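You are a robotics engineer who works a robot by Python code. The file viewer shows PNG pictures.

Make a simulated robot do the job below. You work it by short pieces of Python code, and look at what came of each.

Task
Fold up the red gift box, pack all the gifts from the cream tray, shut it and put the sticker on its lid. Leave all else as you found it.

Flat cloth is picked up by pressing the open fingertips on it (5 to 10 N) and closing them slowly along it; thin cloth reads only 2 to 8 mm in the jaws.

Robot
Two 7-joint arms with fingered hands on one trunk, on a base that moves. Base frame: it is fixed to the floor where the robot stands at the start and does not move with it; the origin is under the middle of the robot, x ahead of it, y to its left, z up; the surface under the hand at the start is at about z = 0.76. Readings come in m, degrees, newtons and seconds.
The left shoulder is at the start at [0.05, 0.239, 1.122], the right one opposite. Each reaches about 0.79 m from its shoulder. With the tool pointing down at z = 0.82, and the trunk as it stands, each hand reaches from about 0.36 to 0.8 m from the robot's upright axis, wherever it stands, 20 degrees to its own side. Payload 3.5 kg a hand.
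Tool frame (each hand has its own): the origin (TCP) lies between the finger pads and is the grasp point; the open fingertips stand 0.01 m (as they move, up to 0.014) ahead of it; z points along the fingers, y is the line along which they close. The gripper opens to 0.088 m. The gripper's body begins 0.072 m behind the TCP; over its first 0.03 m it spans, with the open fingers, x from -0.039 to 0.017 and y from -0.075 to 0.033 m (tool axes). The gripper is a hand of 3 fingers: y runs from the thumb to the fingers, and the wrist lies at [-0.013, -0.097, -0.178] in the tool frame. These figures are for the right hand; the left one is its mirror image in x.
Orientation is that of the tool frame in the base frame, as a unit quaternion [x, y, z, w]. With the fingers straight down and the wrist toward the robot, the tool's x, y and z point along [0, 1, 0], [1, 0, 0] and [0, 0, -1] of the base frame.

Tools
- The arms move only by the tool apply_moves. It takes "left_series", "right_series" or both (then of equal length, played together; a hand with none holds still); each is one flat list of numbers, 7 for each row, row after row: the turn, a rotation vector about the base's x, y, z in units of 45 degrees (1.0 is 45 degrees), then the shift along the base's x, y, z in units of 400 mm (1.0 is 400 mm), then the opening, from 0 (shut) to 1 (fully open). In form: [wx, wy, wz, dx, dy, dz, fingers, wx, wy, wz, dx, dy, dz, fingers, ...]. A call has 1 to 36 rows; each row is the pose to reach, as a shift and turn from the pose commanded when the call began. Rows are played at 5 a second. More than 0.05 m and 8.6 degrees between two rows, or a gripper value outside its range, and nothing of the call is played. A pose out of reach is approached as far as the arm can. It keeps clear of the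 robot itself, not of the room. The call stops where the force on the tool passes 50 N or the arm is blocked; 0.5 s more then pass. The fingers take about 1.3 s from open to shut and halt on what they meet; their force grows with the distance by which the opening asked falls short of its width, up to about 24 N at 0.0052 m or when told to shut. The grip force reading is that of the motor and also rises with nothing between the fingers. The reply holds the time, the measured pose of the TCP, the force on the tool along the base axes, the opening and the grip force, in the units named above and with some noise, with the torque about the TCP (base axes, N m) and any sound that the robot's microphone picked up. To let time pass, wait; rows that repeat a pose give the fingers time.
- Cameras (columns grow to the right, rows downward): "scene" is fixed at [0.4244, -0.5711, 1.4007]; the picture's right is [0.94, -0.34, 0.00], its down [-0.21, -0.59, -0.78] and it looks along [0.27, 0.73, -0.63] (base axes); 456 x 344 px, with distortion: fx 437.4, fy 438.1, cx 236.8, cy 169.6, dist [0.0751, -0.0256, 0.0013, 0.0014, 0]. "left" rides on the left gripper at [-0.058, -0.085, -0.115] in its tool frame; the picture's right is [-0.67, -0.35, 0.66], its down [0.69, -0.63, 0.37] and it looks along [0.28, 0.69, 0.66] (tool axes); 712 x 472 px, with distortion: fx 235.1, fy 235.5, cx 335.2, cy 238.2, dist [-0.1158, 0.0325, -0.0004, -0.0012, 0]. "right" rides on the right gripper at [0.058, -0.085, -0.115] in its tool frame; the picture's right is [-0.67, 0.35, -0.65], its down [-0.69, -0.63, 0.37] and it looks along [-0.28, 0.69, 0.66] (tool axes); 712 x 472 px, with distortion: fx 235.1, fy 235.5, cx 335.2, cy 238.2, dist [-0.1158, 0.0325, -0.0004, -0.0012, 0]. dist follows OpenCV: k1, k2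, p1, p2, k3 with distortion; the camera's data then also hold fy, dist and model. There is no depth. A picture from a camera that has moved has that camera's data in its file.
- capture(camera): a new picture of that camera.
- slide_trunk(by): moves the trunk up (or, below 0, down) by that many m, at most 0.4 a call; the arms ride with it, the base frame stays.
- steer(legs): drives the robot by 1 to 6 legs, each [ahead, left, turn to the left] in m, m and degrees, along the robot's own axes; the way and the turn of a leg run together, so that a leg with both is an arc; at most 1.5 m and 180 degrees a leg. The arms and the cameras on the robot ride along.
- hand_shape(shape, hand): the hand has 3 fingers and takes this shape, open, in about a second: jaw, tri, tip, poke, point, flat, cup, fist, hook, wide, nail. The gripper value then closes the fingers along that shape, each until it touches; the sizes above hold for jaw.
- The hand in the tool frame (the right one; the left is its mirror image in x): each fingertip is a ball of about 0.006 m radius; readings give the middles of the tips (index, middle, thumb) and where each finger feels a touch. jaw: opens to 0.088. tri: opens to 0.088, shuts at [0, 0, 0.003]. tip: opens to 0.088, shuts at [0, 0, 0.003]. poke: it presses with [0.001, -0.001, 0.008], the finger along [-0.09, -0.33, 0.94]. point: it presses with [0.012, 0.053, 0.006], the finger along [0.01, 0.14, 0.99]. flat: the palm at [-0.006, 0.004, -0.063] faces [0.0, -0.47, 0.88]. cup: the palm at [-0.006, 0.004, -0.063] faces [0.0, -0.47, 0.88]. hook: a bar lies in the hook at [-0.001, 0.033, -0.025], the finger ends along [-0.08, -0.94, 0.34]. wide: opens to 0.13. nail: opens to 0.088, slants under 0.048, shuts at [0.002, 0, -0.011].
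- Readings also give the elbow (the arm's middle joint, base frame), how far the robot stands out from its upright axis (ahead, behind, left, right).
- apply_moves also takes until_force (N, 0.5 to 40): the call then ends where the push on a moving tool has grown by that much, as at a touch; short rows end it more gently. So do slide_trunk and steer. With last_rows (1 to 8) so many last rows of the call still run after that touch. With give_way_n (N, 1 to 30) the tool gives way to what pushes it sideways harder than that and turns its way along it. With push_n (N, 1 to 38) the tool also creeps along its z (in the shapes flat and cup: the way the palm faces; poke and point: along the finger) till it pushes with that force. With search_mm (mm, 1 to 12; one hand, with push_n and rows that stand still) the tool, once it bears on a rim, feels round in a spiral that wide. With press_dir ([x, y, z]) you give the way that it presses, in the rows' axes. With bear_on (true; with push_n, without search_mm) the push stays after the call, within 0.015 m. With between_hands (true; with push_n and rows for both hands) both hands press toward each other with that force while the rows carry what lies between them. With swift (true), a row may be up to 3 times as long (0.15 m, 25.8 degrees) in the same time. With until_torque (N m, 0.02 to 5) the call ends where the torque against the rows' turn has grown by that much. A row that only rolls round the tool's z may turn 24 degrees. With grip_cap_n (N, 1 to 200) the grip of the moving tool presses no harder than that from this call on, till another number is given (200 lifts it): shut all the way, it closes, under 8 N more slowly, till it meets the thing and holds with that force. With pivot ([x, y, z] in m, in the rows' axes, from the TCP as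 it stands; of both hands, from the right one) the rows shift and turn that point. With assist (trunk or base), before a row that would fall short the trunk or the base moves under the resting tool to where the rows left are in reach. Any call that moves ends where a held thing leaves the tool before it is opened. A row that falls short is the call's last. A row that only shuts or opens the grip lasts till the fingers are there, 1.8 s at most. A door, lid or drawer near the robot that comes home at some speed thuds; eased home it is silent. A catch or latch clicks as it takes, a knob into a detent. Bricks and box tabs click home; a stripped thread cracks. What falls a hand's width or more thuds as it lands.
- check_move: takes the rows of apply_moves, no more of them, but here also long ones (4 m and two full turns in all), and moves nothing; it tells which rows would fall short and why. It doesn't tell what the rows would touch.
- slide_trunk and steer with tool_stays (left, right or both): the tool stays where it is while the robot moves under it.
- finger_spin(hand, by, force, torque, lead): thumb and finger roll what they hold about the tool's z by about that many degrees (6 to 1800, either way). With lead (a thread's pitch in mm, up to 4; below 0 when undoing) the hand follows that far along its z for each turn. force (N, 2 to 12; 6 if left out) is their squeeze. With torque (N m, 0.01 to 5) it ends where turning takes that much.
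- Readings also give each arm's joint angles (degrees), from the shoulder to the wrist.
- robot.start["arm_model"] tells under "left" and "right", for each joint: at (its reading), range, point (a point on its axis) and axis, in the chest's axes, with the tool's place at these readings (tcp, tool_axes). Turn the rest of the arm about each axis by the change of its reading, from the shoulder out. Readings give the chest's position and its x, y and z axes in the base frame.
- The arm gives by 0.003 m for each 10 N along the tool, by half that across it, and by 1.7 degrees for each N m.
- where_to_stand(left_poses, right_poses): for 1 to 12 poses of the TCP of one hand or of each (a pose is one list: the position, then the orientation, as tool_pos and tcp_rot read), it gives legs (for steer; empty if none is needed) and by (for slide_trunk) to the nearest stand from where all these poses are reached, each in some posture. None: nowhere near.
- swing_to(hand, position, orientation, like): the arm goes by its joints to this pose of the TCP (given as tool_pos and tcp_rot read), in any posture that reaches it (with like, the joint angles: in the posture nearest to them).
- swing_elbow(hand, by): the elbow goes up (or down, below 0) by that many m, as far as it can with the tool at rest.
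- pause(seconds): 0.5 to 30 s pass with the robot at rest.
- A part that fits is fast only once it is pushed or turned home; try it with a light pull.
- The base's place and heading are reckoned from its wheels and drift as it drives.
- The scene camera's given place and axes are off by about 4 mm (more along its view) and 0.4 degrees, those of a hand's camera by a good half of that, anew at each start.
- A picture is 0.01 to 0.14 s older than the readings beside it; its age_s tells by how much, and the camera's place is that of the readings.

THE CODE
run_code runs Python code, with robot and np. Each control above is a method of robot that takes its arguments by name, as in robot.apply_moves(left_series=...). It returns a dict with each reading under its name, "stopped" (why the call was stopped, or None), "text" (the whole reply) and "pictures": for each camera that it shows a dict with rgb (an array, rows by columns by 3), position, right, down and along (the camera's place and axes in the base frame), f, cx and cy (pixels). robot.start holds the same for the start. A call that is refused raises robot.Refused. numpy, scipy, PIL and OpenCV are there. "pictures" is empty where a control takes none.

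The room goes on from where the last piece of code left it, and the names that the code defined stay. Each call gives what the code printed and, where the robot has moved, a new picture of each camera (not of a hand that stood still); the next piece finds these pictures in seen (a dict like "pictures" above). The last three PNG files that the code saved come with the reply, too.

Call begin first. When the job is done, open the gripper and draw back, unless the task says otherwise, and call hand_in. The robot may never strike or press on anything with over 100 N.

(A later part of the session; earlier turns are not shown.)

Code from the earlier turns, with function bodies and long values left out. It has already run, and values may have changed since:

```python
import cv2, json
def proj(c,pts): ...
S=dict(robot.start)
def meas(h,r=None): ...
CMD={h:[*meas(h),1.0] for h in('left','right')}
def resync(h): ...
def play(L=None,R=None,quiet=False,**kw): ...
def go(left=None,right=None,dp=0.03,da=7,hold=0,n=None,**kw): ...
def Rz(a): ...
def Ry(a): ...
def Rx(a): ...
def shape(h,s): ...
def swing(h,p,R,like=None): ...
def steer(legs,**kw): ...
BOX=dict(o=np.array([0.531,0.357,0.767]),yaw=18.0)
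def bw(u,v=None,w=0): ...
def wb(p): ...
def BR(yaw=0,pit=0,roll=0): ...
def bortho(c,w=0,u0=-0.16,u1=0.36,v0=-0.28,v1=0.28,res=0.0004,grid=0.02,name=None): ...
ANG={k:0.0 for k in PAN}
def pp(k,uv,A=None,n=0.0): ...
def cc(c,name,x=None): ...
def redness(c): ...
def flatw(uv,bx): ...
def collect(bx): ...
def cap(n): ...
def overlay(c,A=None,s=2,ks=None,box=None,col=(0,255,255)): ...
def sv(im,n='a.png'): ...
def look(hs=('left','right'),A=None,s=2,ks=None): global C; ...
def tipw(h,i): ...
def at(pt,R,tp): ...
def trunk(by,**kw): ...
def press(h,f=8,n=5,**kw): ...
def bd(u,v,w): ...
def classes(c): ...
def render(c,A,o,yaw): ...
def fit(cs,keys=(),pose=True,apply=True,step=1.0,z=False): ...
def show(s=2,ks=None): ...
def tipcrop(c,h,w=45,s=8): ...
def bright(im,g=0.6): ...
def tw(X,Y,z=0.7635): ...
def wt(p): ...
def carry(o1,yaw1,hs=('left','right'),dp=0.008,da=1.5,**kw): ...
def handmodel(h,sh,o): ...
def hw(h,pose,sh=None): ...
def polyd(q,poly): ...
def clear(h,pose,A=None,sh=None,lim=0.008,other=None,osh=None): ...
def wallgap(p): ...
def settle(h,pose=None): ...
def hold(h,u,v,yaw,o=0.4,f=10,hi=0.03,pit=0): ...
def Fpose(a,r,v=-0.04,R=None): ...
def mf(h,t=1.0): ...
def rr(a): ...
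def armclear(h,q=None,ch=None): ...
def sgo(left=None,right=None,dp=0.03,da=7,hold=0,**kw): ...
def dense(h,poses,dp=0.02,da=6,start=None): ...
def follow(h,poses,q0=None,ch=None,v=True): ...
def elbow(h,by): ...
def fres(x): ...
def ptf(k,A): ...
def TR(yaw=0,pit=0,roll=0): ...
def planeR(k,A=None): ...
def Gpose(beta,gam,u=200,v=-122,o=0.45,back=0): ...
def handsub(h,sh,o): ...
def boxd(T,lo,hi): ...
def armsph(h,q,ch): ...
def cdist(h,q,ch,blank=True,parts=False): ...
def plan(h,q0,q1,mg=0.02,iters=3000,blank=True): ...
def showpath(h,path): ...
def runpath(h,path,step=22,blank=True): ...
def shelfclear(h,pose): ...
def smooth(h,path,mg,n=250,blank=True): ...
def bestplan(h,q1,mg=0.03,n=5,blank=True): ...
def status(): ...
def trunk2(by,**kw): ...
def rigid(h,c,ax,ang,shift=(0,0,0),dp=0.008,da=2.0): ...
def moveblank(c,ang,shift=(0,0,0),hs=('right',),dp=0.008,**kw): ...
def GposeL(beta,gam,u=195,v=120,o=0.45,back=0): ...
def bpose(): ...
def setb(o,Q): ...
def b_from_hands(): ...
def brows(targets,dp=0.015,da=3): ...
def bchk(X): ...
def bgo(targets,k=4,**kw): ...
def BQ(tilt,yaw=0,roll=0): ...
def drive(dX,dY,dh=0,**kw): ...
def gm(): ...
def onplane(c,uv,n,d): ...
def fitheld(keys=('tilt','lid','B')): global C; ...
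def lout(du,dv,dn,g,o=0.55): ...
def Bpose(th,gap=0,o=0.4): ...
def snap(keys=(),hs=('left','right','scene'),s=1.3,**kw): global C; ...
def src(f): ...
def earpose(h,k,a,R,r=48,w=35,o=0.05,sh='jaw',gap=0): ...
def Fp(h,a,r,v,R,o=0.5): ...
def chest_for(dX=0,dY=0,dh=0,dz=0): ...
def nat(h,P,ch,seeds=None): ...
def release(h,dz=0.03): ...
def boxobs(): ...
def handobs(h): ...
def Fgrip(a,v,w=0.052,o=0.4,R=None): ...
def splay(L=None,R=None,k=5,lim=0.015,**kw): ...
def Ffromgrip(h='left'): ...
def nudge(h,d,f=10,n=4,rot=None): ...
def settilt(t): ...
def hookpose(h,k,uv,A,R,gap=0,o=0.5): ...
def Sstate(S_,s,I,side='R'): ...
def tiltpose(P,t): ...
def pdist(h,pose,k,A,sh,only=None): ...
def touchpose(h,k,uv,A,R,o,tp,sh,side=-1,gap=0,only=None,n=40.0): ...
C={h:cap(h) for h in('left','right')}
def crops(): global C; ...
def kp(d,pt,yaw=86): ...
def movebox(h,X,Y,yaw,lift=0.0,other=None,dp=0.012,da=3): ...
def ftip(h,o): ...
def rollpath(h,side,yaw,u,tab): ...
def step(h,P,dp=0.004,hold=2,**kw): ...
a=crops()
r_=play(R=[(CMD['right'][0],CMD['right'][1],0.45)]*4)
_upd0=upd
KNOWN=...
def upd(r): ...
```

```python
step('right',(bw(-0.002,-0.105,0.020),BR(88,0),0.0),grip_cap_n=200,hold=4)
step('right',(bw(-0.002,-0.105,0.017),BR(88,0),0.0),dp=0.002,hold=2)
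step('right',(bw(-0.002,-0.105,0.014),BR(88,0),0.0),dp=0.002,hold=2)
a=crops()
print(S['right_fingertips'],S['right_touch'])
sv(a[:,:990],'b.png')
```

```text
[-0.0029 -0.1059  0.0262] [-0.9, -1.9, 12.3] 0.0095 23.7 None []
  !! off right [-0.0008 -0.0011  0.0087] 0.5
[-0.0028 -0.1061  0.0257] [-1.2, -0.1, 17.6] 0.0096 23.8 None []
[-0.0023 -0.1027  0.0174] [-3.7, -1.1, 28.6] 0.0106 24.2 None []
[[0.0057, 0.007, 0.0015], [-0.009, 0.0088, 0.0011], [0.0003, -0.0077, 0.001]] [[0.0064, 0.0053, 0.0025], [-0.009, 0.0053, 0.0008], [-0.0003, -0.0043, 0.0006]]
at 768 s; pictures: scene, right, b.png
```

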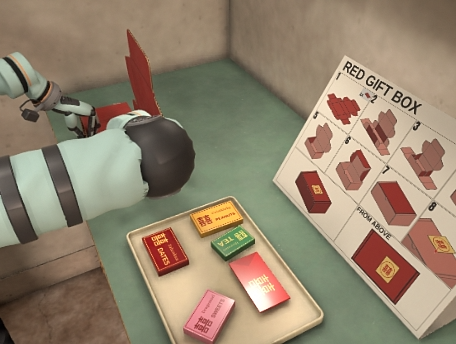

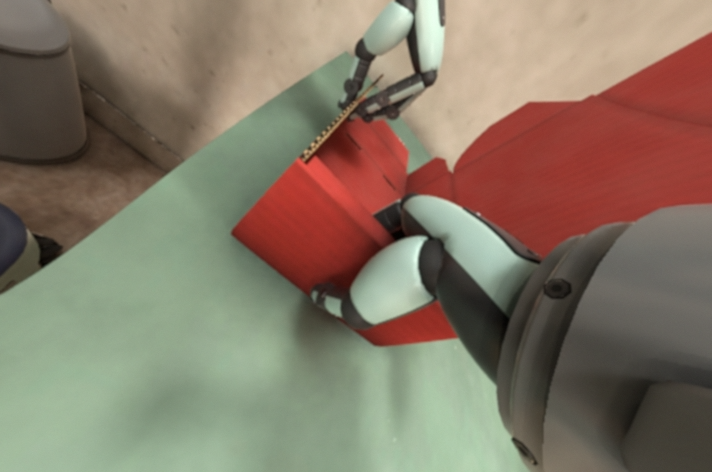

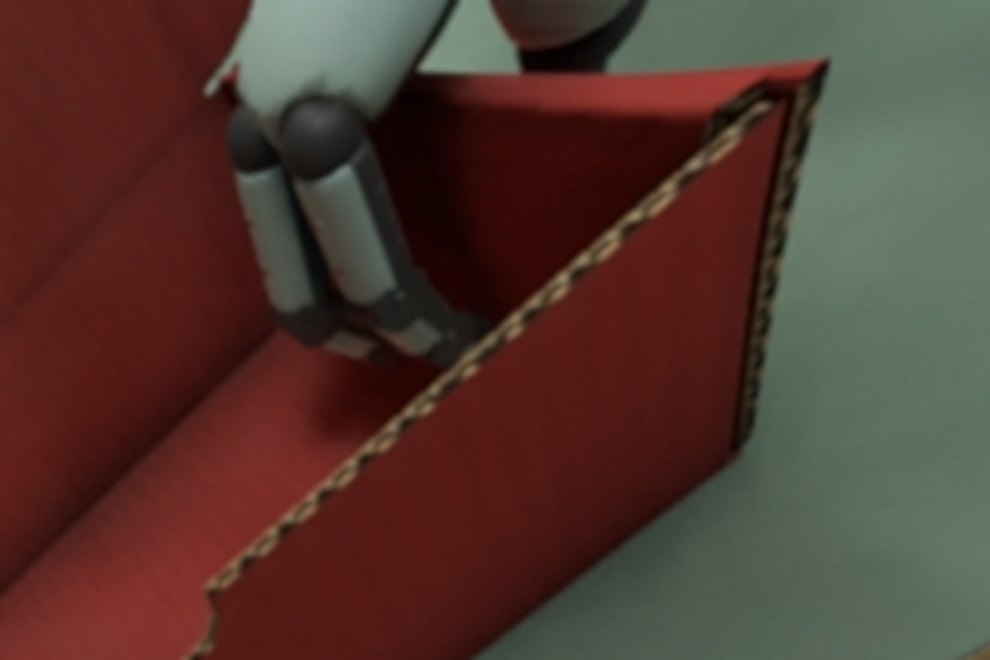

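```python
release('right',0.008)
p,R,o=CMD['right']
for o in (0.12,0.16,0.2,0.3,0.45):
    r_=step('right',(p,R,o),hold=2); print(S['right_touch'] if 'right_touch' in r_ else None)
sv(crops()[:,:990],'b.png')
```

```text
[-0.0027 -0.103   0.0196] [-1.0, 0.3, 0.7] 0.0114 5.8 None []
[[0.0051, 0.0053, 0.0034], [-0.0093, 0.0057, 0.0033], [0.0001, -0.0041, 0.0019]]
[-0.0027 -0.1031  0.0194] [-0.6, 0.6, 1.1] 0.0137 0.0 None []
[[0.0045, 0.0061, 0.0031], [-0.0096, 0.0069, 0.0037], [-0.0005, -0.004, 0.0022]]
[-0.0027 -0.1031  0.0193] [-0.2, 0.7, 0.9] 0.0172 0.1 None []
[[0.0053, 0.0067, 0.0034], [-0.01, 0.0072, 0.003], None]
[-0.0026 -0.1031  0.0194] [0.5, 0.8, 0.4] 0.0247 0.1 None []
[None, [-0.0104, 0.0152, 0.0048], None]
[-0.0026 -0.1031  0.0194] [-0.6, 0.4, 0.2] 0.0391 0.0 None []
[None, [-0.01, 0.0223, 0.0049], None]
at 776 s; pictures: scene, right, b.png
```

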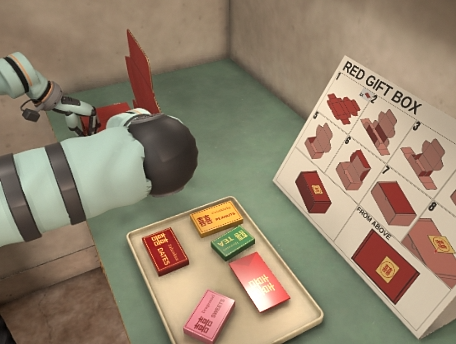

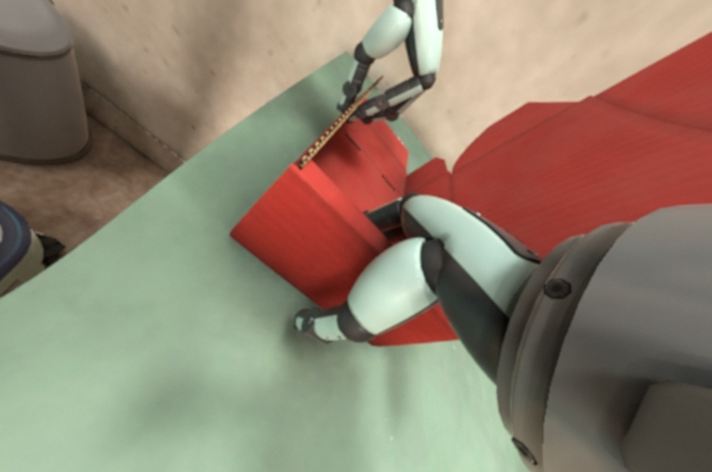

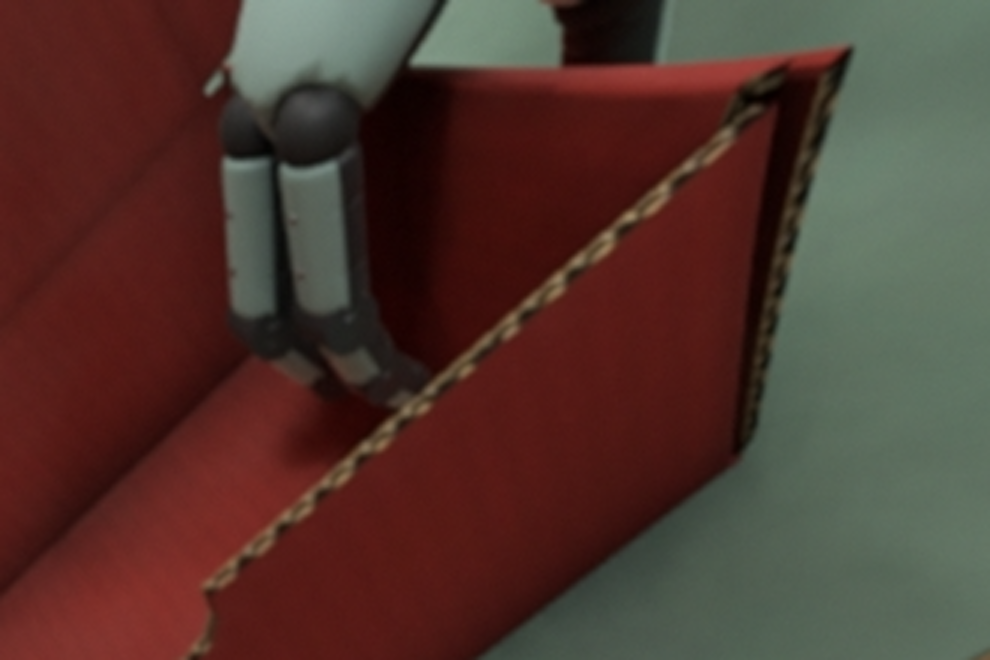

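```python
step('right',(bw(-0.002,-0.105,0.022),BR(88,0),0.2))
step('right',(bw(-0.002,-0.105,0.022),BR(88,0),0.0),hold=3)
release('left',0.003)
go(left=(None,None,0.4),n=2,quiet=True)
resync('left'); p,R,o=CMD['left']
sgo(left=(p+[0,0,0.045],R,0.4),quiet=True)
V1=(bw(0.015,0.035,0.04),BR(-60,0),0.1)
D=dense('left',[(bw(-0.02,0.05,0.095),BR(-30),0.1),(bw(0.015,0.035,0.09),BR(-60),0.1),V1]); print([c for c in (clear('left',P,None,'jaw',0.01,other=CMD['right'],osh='jaw') for P in D) if c])
splay(L=D)
ANG.update(SR=89,sR=88,IR=92,eFR=90,eBR=90,F=90)
im=snap(('B',),pose=True); sv(im,'a.png')
def zoom(c,P,half=50,s=8):
    uv=proj(c,np.atleast_2d(P))[0]; M=np.array([[s,0,s*(half-uv[0])],[0,s,s*(half-uv[1])]],float)
    return cv2.warpAffine(np.ascontiguousarray(c['rgb']),M,(2*half*s,2*half*s),flags=cv2.INTER_CUBIC)
def gam(im,g=0.55): return (255*(im/255.)**g).astype(np.uint8)
sv(gam(zoom(C['left'],bw(0,-0.1,0.03),80,6)),'b.png')
```

```text
[-1.000e-04 -1.065e-01  1.690e-02] [-0.4, 0.1, -0.6] 0.0163 13.2 None []
[-0.0021 -0.1048  0.0167] [-2.2, 0.5, 2.2] 0.0112 24.1 None []
[]
t=787.3 stop=None
 l p=[0.4723, 0.3319, 0.8023] F=[-0.5, 0.2, -0.5] M=[0.0, -0.02, -0.01] op=0.009 gf=0.0 elb=[0.144, 0.4312, 0.9421]
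  right_touch: [[0.0051, 0.0061, 0.0029], [-0.0113, 0.0071, 0.0019], [0.0004, -0.0026, -0.0001]] | left joints allow a turn about the tool's z of: [60.0, -180.0] | stops so far: 2
{'left': (0.125, 0.153)}
fit [0.4586 0.302  0.7635] 5.23 {'B': 90.0} gain 8337
at 787 s; pictures: scene, right, left, a.png, b.png
```

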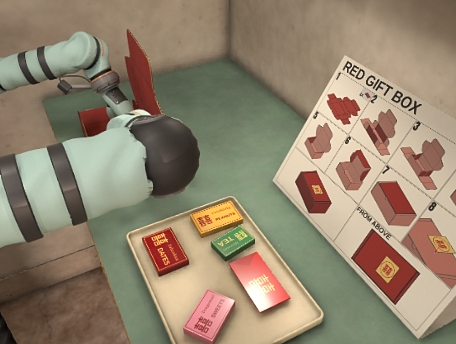

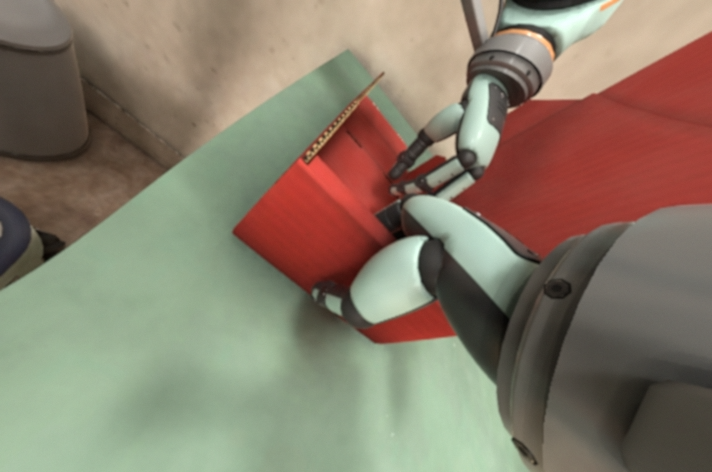

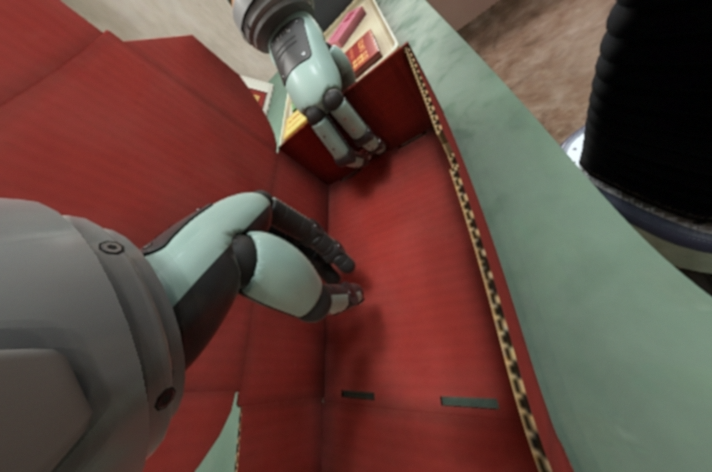

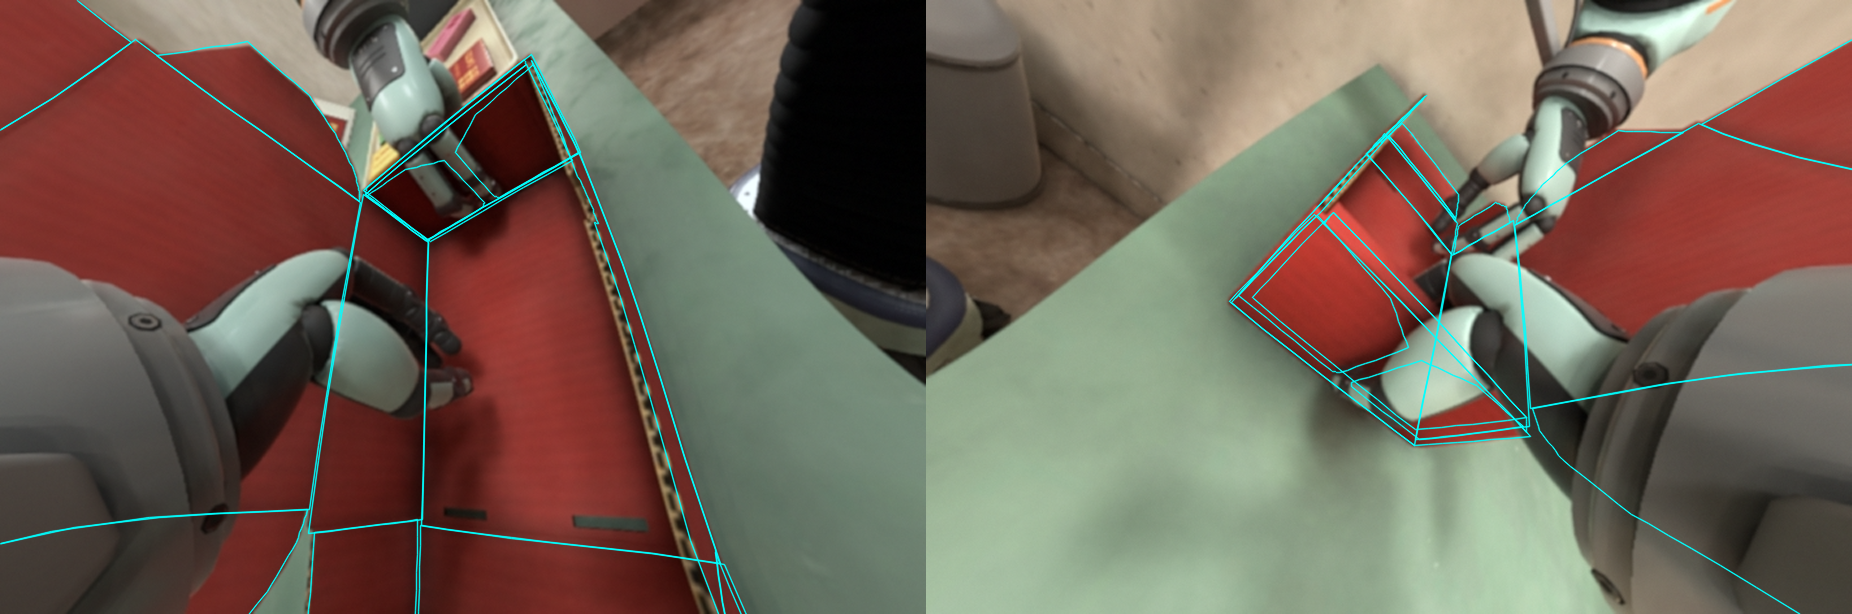

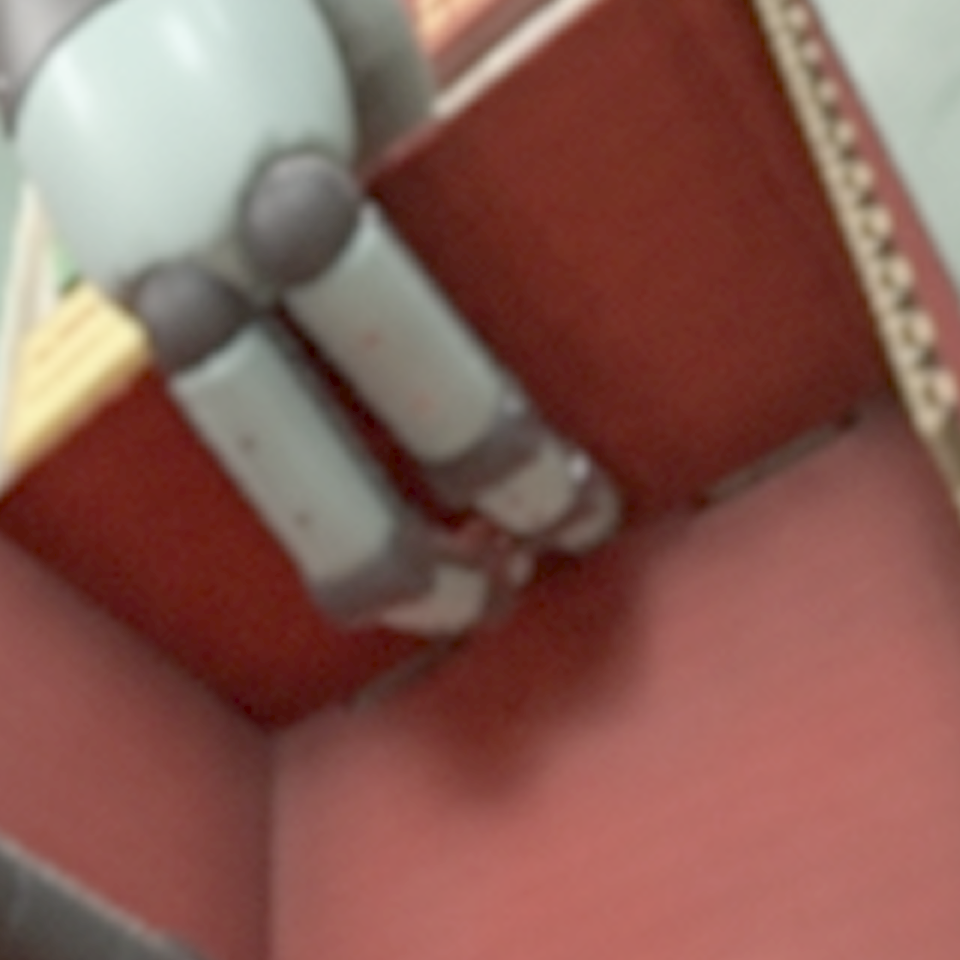

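```python
CAMT={'left':np.array([-0.058,-0.085,-0.115]),'right':np.array([0.058,-0.085,-0.115])}
for yw,pt in ((0,-25),(10,-30),(20,-30),(-10,-30)):
    R=BR(yw,pt); P=(at(bw(-0.19,-0.10,0.115),R,CAMT['left']),R,0.1)
    print(yw,pt,wb(P[0]).round(3),clear('left',P,None,'jaw',0.012,other=CMD['right'],osh='jaw'))
    follow('left',[(bw(0.0,0.035,0.11),BR(-60)),(bw(-0.08,0.02,0.12),BR(-20,-15)),P])
```

```text
0 -25 [-0.064 -0.042  0.047] {'F:thumb': -3, 'F:index': 8, 'F:middle': 8}
   [ 67.  44. -33.  83. 117. -96. -12.] marg 47 elb [0.14 0.46 0.98] (0.181, 0.127)
   [ 41.  56. -23. 127.  74. -74.  40.] marg 17 elb [0.01 0.49 0.93] (0.186, 0.08)
   [ 28.  31. -34. 129.  23. -79.  60.] marg 15 elb [0.   0.38 0.82] (0.102, 0.181)
10 -30 [-0.071 -0.02   0.058] {'F:thumb': 3, 'F:index': 2, 'F:middle': 0}
   [ 67.  44. -33.  83. 117. -96. -12.] marg 47 elb [0.14 0.46 0.98] (0.181, 0.127)
   [ 41.  56. -23. 127.  74. -74.  40.] marg 17 elb [0.01 0.49 0.93] (0.186, 0.08)
   [ 24.  28. -33. 131.  11. -82.  67.] marg 13 elb [-0.01  0.37  0.81] (0.109, 0.196)
20 -30 [-0.087 -0.001  0.058] {'F:index': -2, 'F:middle': -1}
   [ 67.  44. -33.  83. 117. -96. -12.] marg 47 elb [0.14 0.46 0.98] (0.181, 0.127)
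   [ 41.  56. -23. 127.  74. -74.  40.] marg 17 elb [0.01 0.49 0.93] (0.186, 0.08)
   [ 23.  27. -35. 133.   6. -92.  76.] marg 11 elb [-0.02  0.36  0.8 ] (0.115, 0.203)
-10 -30 [-0.051 -0.066  0.058] {'F:thumb': -7, 'other:index-index': 9}
   [ 67.  44. -33.  83. 117. -96. -12.] marg 47 elb [0.14 0.46 0.98] (0.181, 0.127)
   [ 41.  56. -23. 127.  74. -74.  40.] marg 17 elb [0.01 0.49 0.93] (0.186, 0.08)
   [ 28.  30. -32. 126.  26. -65.  46.] marg 18 elb [0.01 0.38 0.82] (0.099, 0.185)
at 787 s; pictures: none, as the robot has not moved
```

```python
PK={'right':np.array([0.001,0.002,0.003]),'left':np.array([-0.001,0.002,0.003])}
resync('right')
for u in (-0.045,-0.052):
  for yw,pt in ((-20,-19),(-40,-19),(-60,-19),(-30,-28)):
    R=BR(yw,pt); P=(at(bw(u,-0.103,0.0815),R,PK['left']),R,1.0)
    print(u,yw,pt,clear('left',P,None,'poke',0.008,other=CMD['right'],osh='jaw'))
R=BR(-30,-22); P=(at(bw(-0.05,-0.103,0.0815),R,PK['left']),R,1.0)
follow('left',[(bw(0.0,0.035,0.11),BR(-60)),(bw(-0.06,-0.06,0.12),R),P])
```

```text
-0.045 -20 -19 {'SR:index': 6, 'sR:index': 3, 'IR:index': 3, 'other:middle-palm': 0}
-0.045 -40 -19 {'SR:index': 6, 'sR:index': 3, 'IR:index': 3, 'other:middle-palm': -2}
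-0.045 -60 -19 {'SR:index': 6, 'sR:index': 3, 'IR:index': 3, 'other:middle-palm': -1}
-0.045 -30 -28 {'SR:index': 6, 'sR:index': 3, 'IR:index': 3, 'other:middle-palm': 6}
-0.052 -20 -19 {'eFR:index': 7, 'SR:index': 6, 'sR:index': 3, 'IR:index': 3, 'other:middle-palm': 6}
-0.052 -40 -19 {'eFR:index': 7, 'SR:index': 6, 'sR:index': 3, 'IR:index': 3, 'other:middle-palm': 4}
-0.052 -60 -19 {'eFR:index': 7, 'SR:index': 6, 'sR:index': 3, 'IR:index': 3, 'other:middle-palm': 5}
-0.052 -30 -28 {'eFR:index': 7, 'SR:index': 6, 'sR:index': 3, 'IR:index': 3, 'other:middle-palm': 11}
   [ 67.  44. -33.  83. 117. -96. -12.] marg 47 elb [0.14 0.46 0.98] (0.181, 0.127)
   [ 43.  43. -27. 126.  68. -71.  32.] marg 18 elb [0.05 0.45 0.89] (0.171, 0.123)
   [ 41.  35. -32. 123.  58. -71.  32.] marg 21 elb [0.06 0.42 0.86] (0.134, 0.158)
at 787 s; pictures: none, as the robot has not moved
```

```python
R=BR(-30,-28); PP_=(at(bw(-0.052,-0.1025,0.0815),R,PK['left']),R,1.0)
sgo(left=(bw(0.0,0.035,0.11),BR(-55),0.1),quiet=True)
sgo(left=(bw(-0.06,-0.02,0.125),R,0.1),quiet=True)
shape('left','poke')
print(S['left_fingertips'])
sgo(left=(PP_[0]+bd(-0.005,0,0.02),R,1.0),quiet=True)
sgo(left=(PP_[0]+bd(0,0,0.004),R,1.0),dp=0.008)
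print(wb(tipw('left',0)))
C={h:cap(h) for h in('left','right')}
sv(np.hstack([gam(zoom(C['left'],bw(-0.055,-0.105,0.075),60,7),0.7),gam(zoom(C['right'],bw(-0.055,-0.105,0.075),60,7),0.8)]),'b.png')
```

```text
[[0.0004, 0.012, 0.0052], [0.0075, -0.0029, -0.0354], [-0.0281, 0.0353, -0.0261]]
t=794.2 stop=None
 l p=[0.4145, 0.1955, 0.8487] F=[0.4, 0.8, 0.5] M=[-0.01, -0.02, -0.01] op=0.0 gf=0.0 elb=[0.0368, 0.3898, 0.8305]
  right_touch: [[0.0031, 0.0051, 0.0027], [-0.0097, 0.007, 0.0019], [0.0001, -0.0032, 0.0012]] | left joints allow a turn about the tool's z of: [270.0, -60.0] | stops so far: 2
{'left': (0.128, 0.18)}
[-0.04266091 -0.10849129  0.0866918 ]
at 794 s; pictures: scene, left, b.png
```

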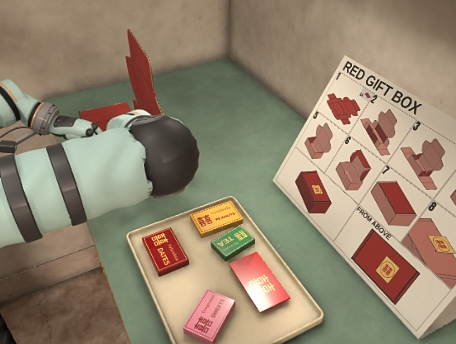

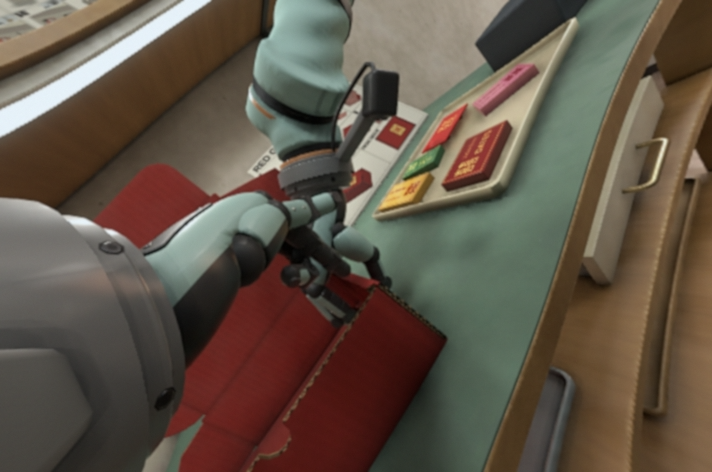

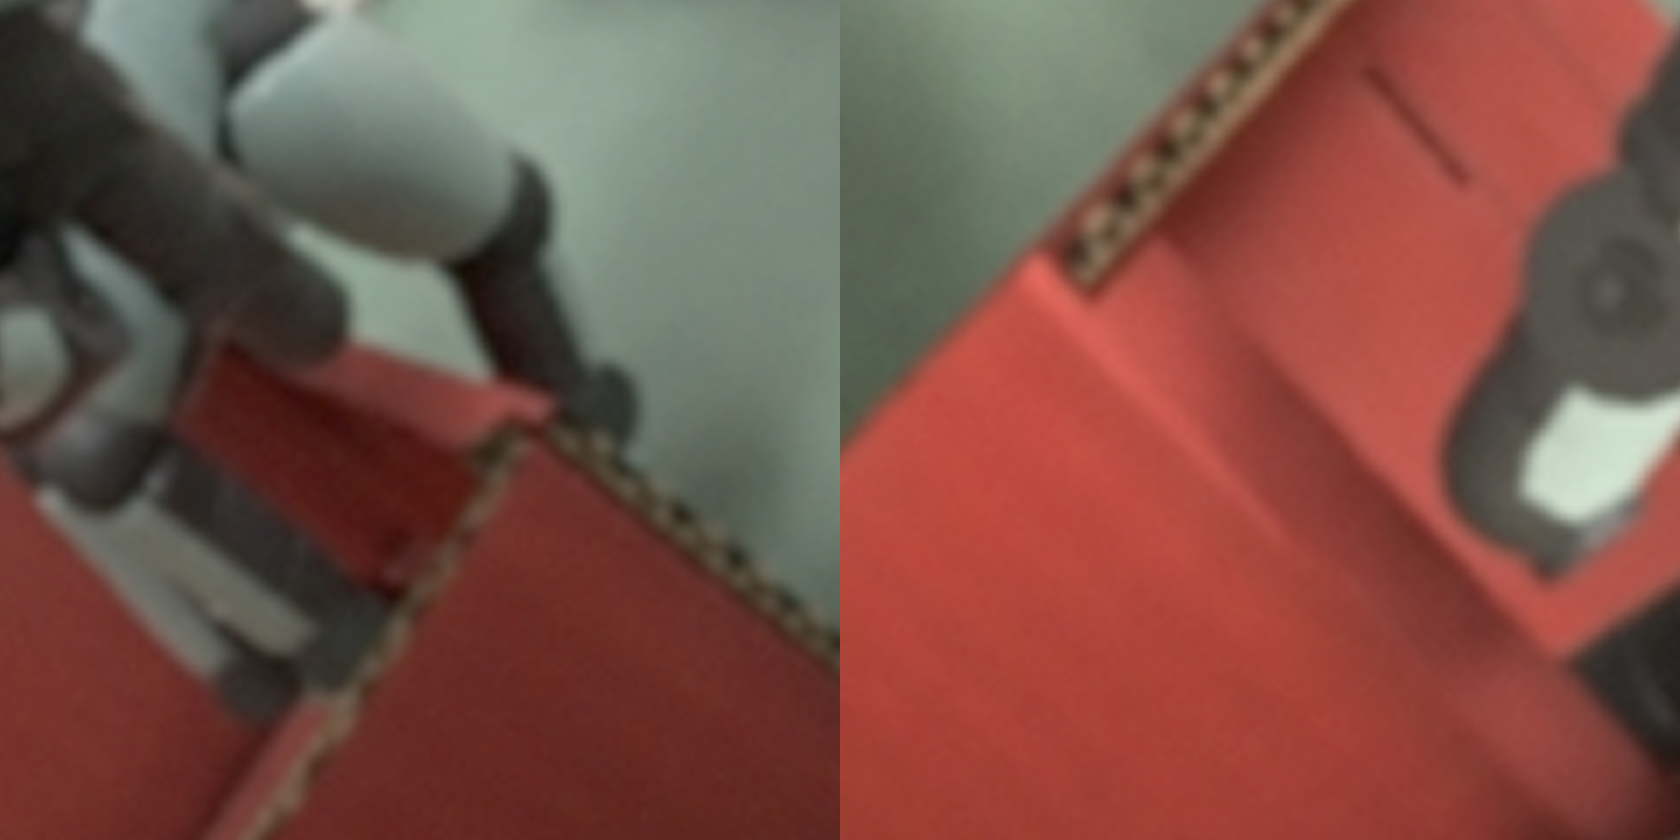

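```python
t=wb(tipw('left',0)); p,R,o=CMD['left']
go(left=(p+bd(-0.050-t[0],-0.1025-t[1],-0.002),R,o),dp=0.004,hold=1,quiet=True); print(wb(tipw('left',0)))
for f in (6,14,22):
    r_=robot.apply_moves(left_series=[0,0,0,0,0,0,1.0]*8,push_n=f,bear_on=True,press_dir=[0,0,-1]); upd(r_); resync('left')
    print(f,wb(tipw('left',0)).round(4),S['left_wrist_force'],S['left_touch'],S['right_opening'],S['right_wrist_force'],r_['stopped'])
C={h:cap(h) for h in('left','right')}
sv(np.hstack([gam(zoom(C['left'],bw(-0.055,-0.105,0.075),60,7),0.7),gam(zoom(C['right'],bw(-0.055,-0.105,0.075),60,7),0.8)]),'b.png')
```

```text
[-0.04944684 -0.10144351  0.0844918 ]
6 [-0.0559 -0.1011  0.0793] [1.1, -2.0, 10.1] [[-0.0025, 0.0088, 0.0102], None, None] 0.0107 [0.3, 1.1, 2.4] None
14 [-0.0662 -0.0947  0.0692] [0.8, -0.3, 0.2] [[-0.0025, 0.0088, 0.0102], None, None] 0.0111 [0.5, -1.2, 1.4] None
22 [-0.0596 -0.0971  0.0393] [2.8, 3.7, 7.8] [[-0.0081, 0.0128, -0.0203], [0.0063, -0.0062, -0.037], None] 0.0112 [-1.1, -0.4, 3.2] None
at 802 s; pictures: scene, left, b.png
```

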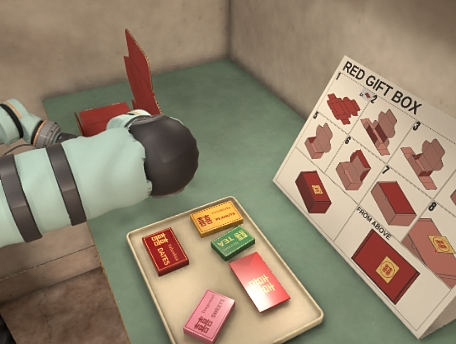

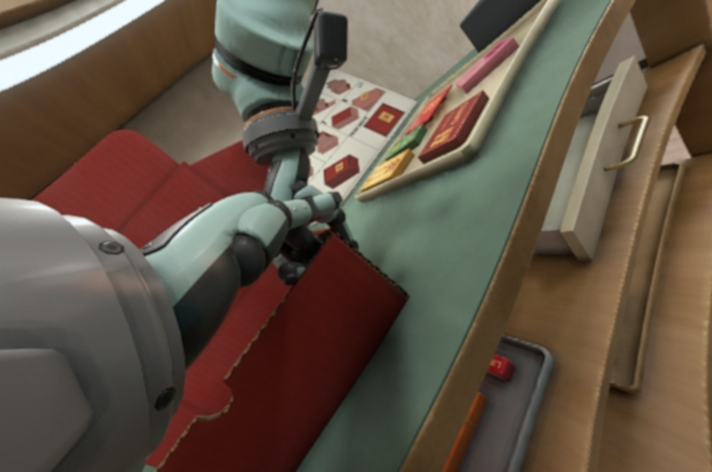

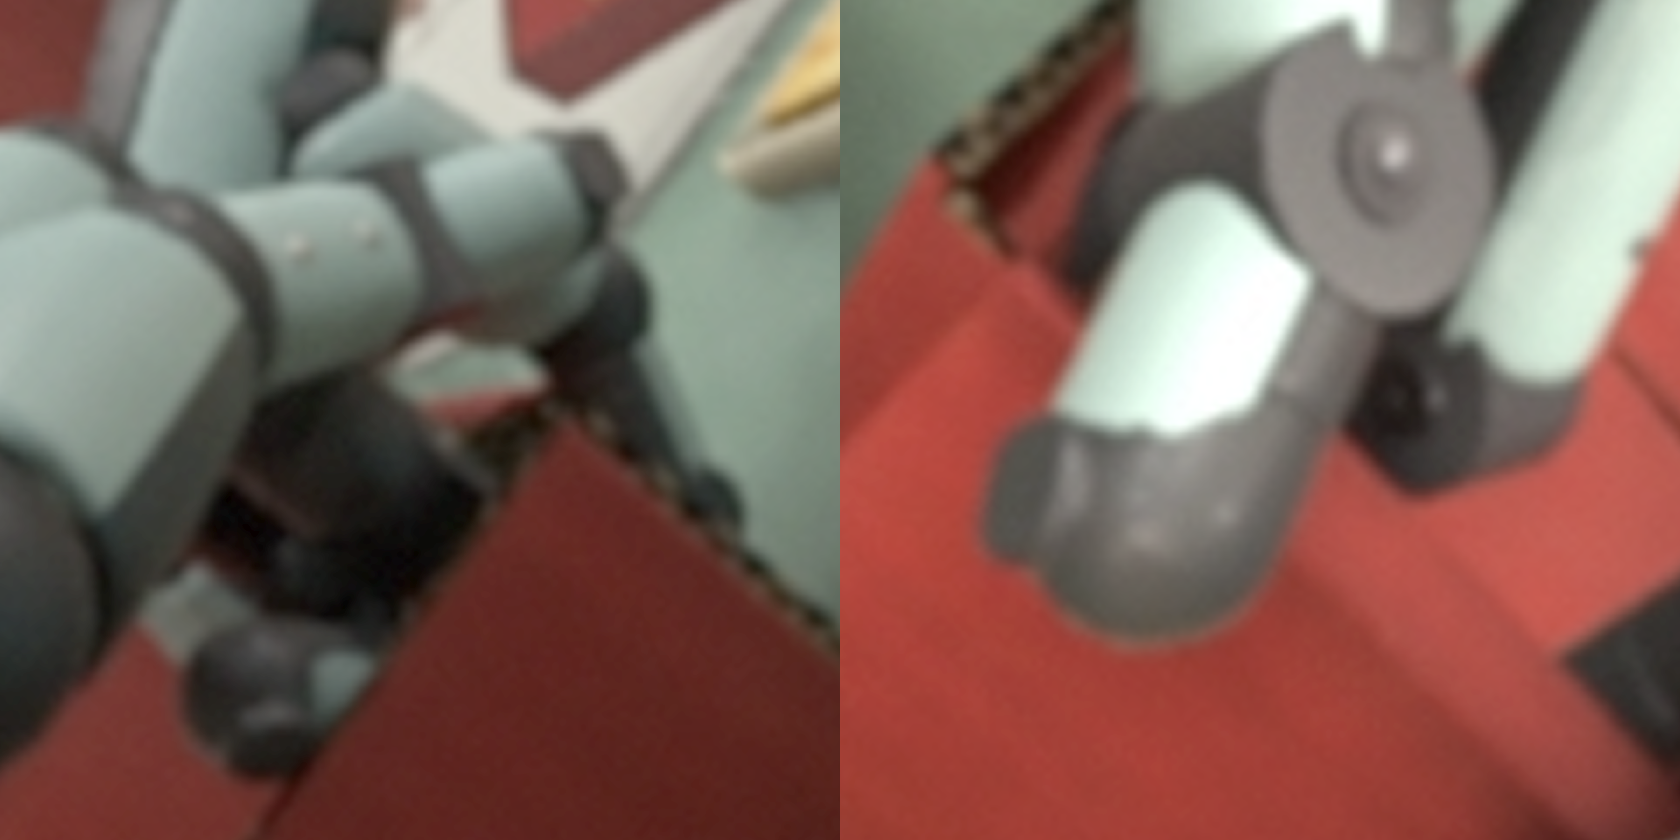

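```python
release('left',0.07)
sgo(left=(bw(-0.07,-0.04,0.125),BR(-25,-20),1.0),quiet=True)
shape('left','jaw')
im=snap(('B','F'),pose=True); sv(im,'a.png'); status()
```

```text
fit [0.4567 0.3013 0.7635] 5.34 {'B': 89.7, 'F': 85.3} gain 1907
left [0.426 0.193 0.887] [ 40.  41. -22. 129.  69. -81.  38.] {'unit': 0.098, 'wall': 0.12, 'floor': 0.807, 'base': 0.541, 'torso': 0.193, 'blank': 0.069}
right [0.485 0.121 0.78 ] [  99.   45. -100.   97.   87.  -30.   23.] {'unit': 0.007, 'wall': 0.461, 'floor': 0.772, 'base': 0.549, 'torso': 0.256, 'blank': -0.009}
at 806 s; pictures: scene, left, a.png
```

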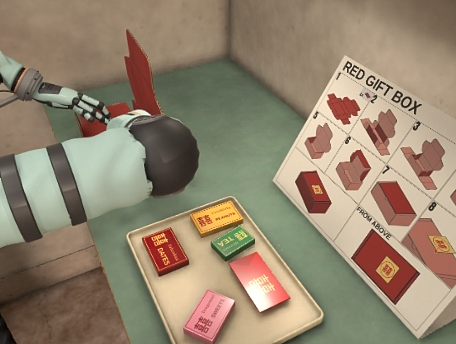

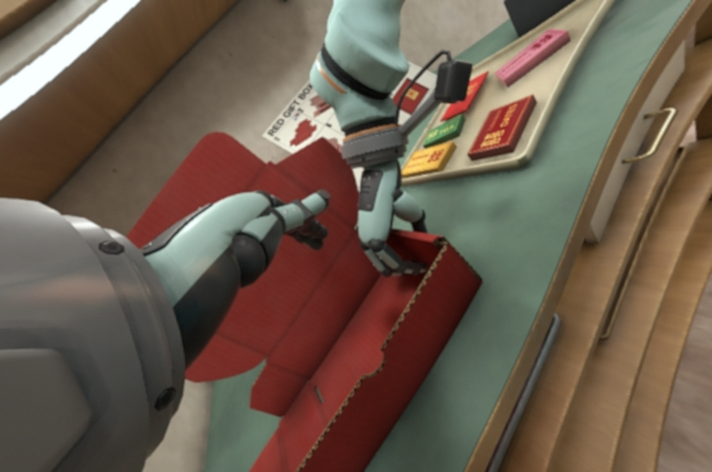

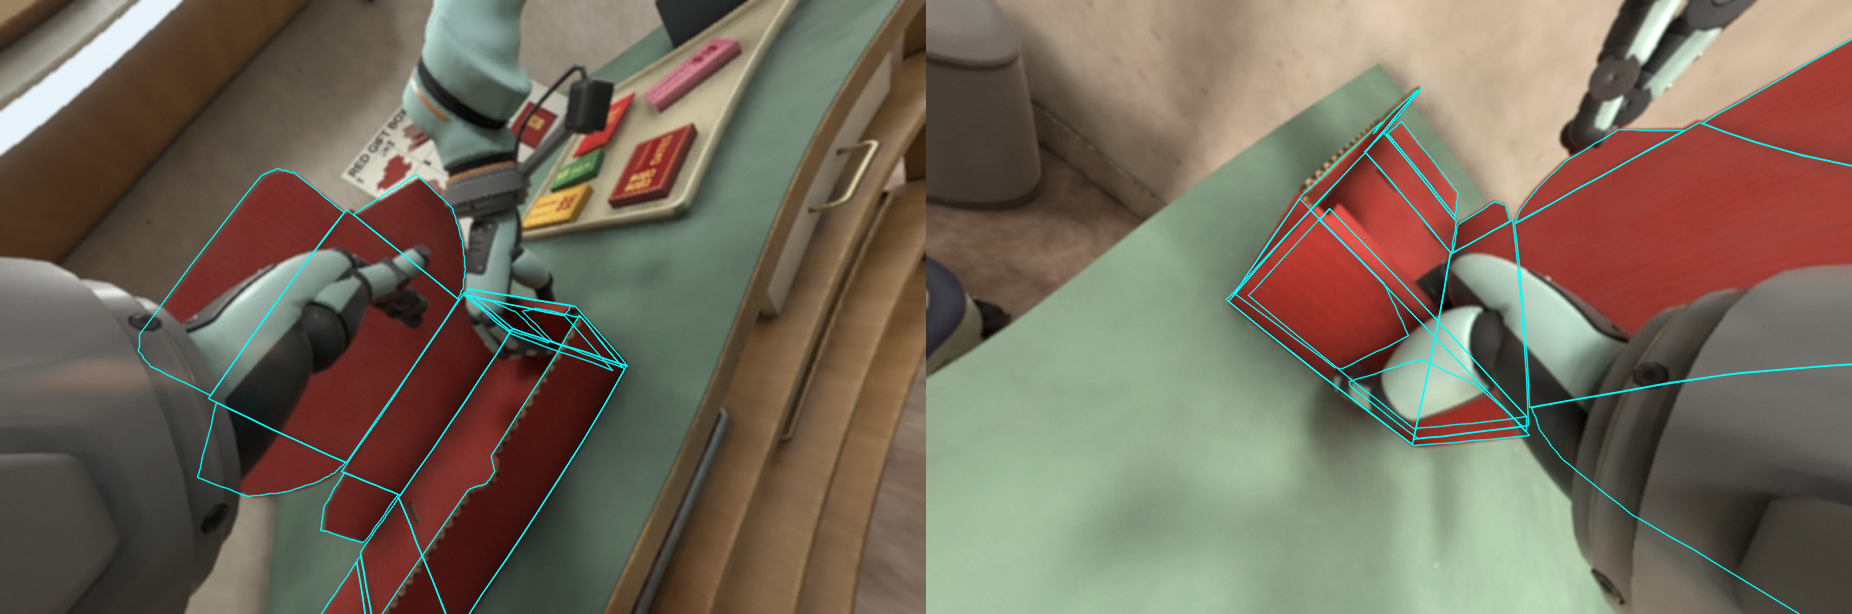

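```python
r=robot.pause(seconds=0.5); upd(r); print(S['left_shape'],S['left_fingertips'],S['left_opening'],S['left_finger_force'],r.get('left_touch'))
sgo(left=(bw(-0.11,0.0,0.16),BR(-15,-15),1.0),quiet=True)
print(S['left_fingertips'])
r=shape('left','flat'); print(S['left_fingertips'],r['stopped'])
r=shape('left','jaw'); print(S['left_fingertips'],r['stopped'])
```

```text
jaw [[0.0018, 0.0553, -0.0009], [0.0101, 0.0513, 0.003], [-0.0185, 0.0391, -0.0276]] 0.0373 0.0 None
[[0.001, 0.0569, -0.0022], [0.0101, 0.0513, 0.003], [-0.0168, 0.0389, -0.0283]]
[[-0.0077, 0.0776, -0.0165], [0.0088, 0.087, -0.014], [-0.0408, 0.0423, -0.0346]] None
[[-0.0048, 0.0508, 0.0013], [0.0094, 0.0535, 0.0025], [-0.0065, -0.0429, 0.0041]] None
at 812 s; pictures: scene, left
```

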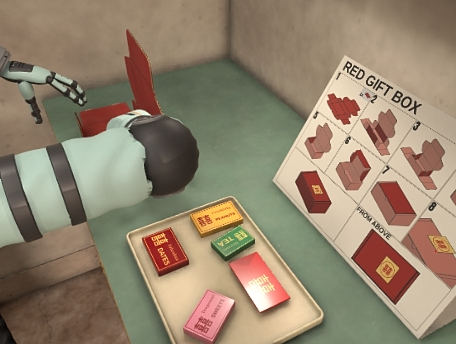

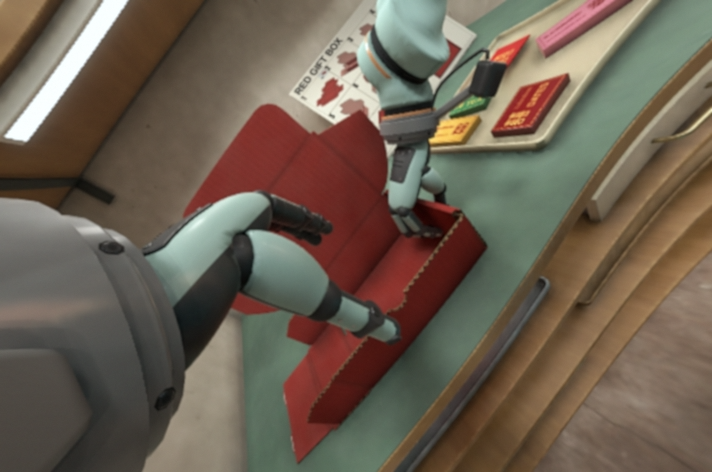

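```python
go(left=(None,None,0.0),n=2,quiet=True); print(S['left_fingertips'])
im=snap(('B','F'),pose=True)
resync('right'); CMD['right'][2]=0.0
print('right tips',wb(tipw('right',0)),wb(tipw('right',1)),wb(tipw('right',2)))
for u in (-0.045,-0.052):
  for yw,pt in ((-90,0),(-75,0),(-75,-8)):
    R=BR(yw,pt); P=(bw(u,-0.104,0.084),R,0.0)
    print(u,yw,pt,clear('left',P,None,'jaw',0.008,other=CMD['right'],osh='jaw'))
R=BR(-80,0); P=(bw(-0.052,-0.104,0.084),R,0.0)
follow('left',[(bw(-0.07,-0.02,0.14),BR(-50,-5)),(bw(-0.055,-0.09,0.12),R),P])
```

```text
[[-0.0051, 0.0016, 0.0027], [0.0086, 0.0022, 0.003], [-0.0008, -0.0055, 0.0015]]
fit [0.4568 0.3009 0.7635] 5.37 {'B': 89.7, 'F': 85.1} gain 40
right tips [-0.00741569 -0.09992955  0.01514685] [ 0.00639591 -0.09907714  0.01392088] [-0.00427378 -0.11520315  0.01713325]
-0.045 -90 0 {'eFR:index': 6, 'eFR:middle': 6, 'SR:index': 2, 'SR:middle': 2, 'sR:thumb': 4, 'sR:index': 2, 'sR:middle': 2, 'IR:thumb': 4, 'IR:index': 4, 'IR:middle': 4, 'other:middle-palm': 0}
-0.045 -75 0 {'eFR:thumb': 8, 'eFR:index': 7, 'eFR:middle': 6, 'SR:index': 2, 'SR:middle': 3, 'sR:thumb': 4, 'sR:index': 2, 'sR:middle': 2, 'IR:thumb': 4, 'IR:index': 5, 'IR:middle': 3, 'other:middle-palm': -7}
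-0.045 -75 -8 {'eFR:thumb': 7, 'eFR:index': 7, 'eFR:middle': 6, 'SR:index': 3, 'SR:middle': 4, 'sR:thumb': 3, 'sR:index': 3, 'sR:middle': 3, 'IR:thumb': 3, 'IR:index': 6, 'IR:middle': 4, 'other:middle-palm': -5}
-0.052 -90 0 {'eFR:index': 6, 'eFR:middle': 6, 'SR:index': 2, 'SR:middle': 2, 'sR:thumb': 4, 'sR:index': 2, 'sR:middle': 2, 'IR:thumb': 4, 'IR:index': 4, 'IR:middle': 4, 'other:middle-palm': 7}
-0.052 -75 0 {'eFR:index': 7, 'eFR:middle': 6, 'SR:index': 2, 'SR:middle': 3, 'sR:thumb': 4, 'sR:index': 2, 'sR:middle': 2, 'IR:thumb': 4, 'IR:index': 5, 'IR:middle': 3, 'other:middle-palm': 0}
-0.052 -75 -8 {'eFR:thumb': 7, 'eFR:index': 8, 'eFR:middle': 6, 'SR:index': 3, 'SR:middle': 4, 'sR:thumb': 3, 'sR:index': 3, 'sR:middle': 3, 'IR:thumb': 3, 'IR:index': 6, 'IR:middle': 4, 'other:middle-palm': 2}
   [ 56.  47. -25. 113. 106. -94.  16.] marg 31 elb [0.09 0.47 0.94] (0.194, 0.108)
   [  67.   34.  -35.   97.  120. -105.   -4.] marg 44 elb [0.16 0.42 0.95] (0.164, 0.165)
   [  64.   31.  -36.   96.  114. -102.   -7.] marg 48 elb [0.16 0.41 0.93] (0.138, 0.179)
at 815 s; pictures: scene, left
```

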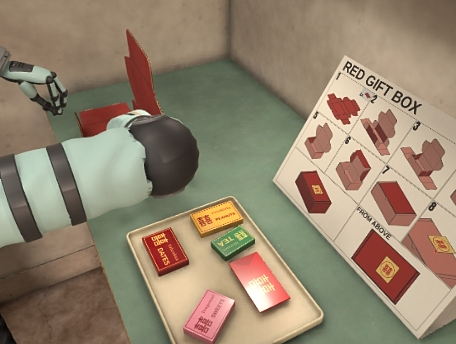

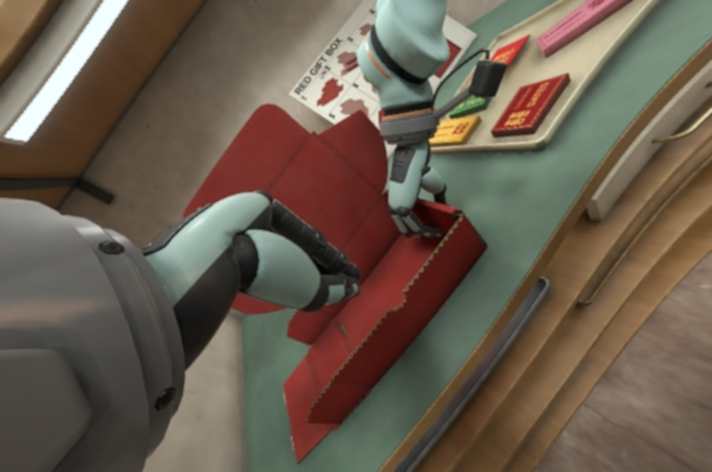

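```python
def lean(R,du=0,dv=0): return Rz(BOX['yaw'])*Ry(du)*Rx(dv)*Rz(-BOX['yaw'])*R
RPz=lean(BR(-92,0),-6)
P=(bw(-0.052,-0.107,0.088),RPz,0.0)
print(clear('left',P,None,'jaw',0.008,other=CMD['right'],osh='jaw'))
W=[(bw(-0.075,-0.02,0.14),BR(-50,-5),0.0),(bw(-0.075,-0.07,0.13),RPz,0.0),(bw(-0.062,-0.107,0.11),RPz,0.0),P]
D=dense('left',W,dp=0.012); print([c for c in (clear('left',Q,None,'jaw',0.008,other=CMD['right'],osh='jaw') for Q in D) if c])
splay(L=D+[P])
print([wb(tipw('left',i)).round(4) for i in range(3)])
C={h:cap(h) for h in('left','right')}
sv(np.hstack([gam(zoom(C['left'],bw(-0.055,-0.105,0.075),50,8),0.7),gam(zoom(C['right'],bw(-0.055,-0.105,0.075),70,6),0.8)[:800]]),'b.png')
```

```text
{'SR:index': 6, 'SR:middle': 8, 'sR:thumb': 6, 'sR:index': 6, 'sR:middle': 8, 'IR:thumb': 6, 'other:middle-palm': 11}
[{'other:middle-palm': 27}, {'other:index-cam': 21}, {'other:middle-palm': 18}, {'other:middle-palm': 14}, {'SR:index': 6, 'SR:middle': 8, 'sR:thumb': 6, 'sR:index': 6, 'sR:middle': 8, 'IR:thumb': 6, 'other:middle-palm': 11}]
t=821.8 stop=None
 l p=[0.4158, 0.1895, 0.8521] F=[-0.3, 0.1, -0.6] M=[0.0, 0.03, -0.01] op=0.0 gf=24.0 elb=[0.16, 0.4037, 0.9269]
  right_touch: [[0.0027, 0.0061, 0.0018], [-0.0111, 0.007, 0.0024], [0.0008, -0.0036, -0.0003]] | left joints allow a turn about the tool's z of: [100.0, -140.0] | stops so far: 2
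{'left': (0.139, 0.186)}
[array([-0.0563, -0.1042,  0.0859]), array([-0.0411, -0.1071,  0.0879]), array([-0.0498, -0.1097,  0.0895])]
at 822 s; pictures: scene, left, b.png
```

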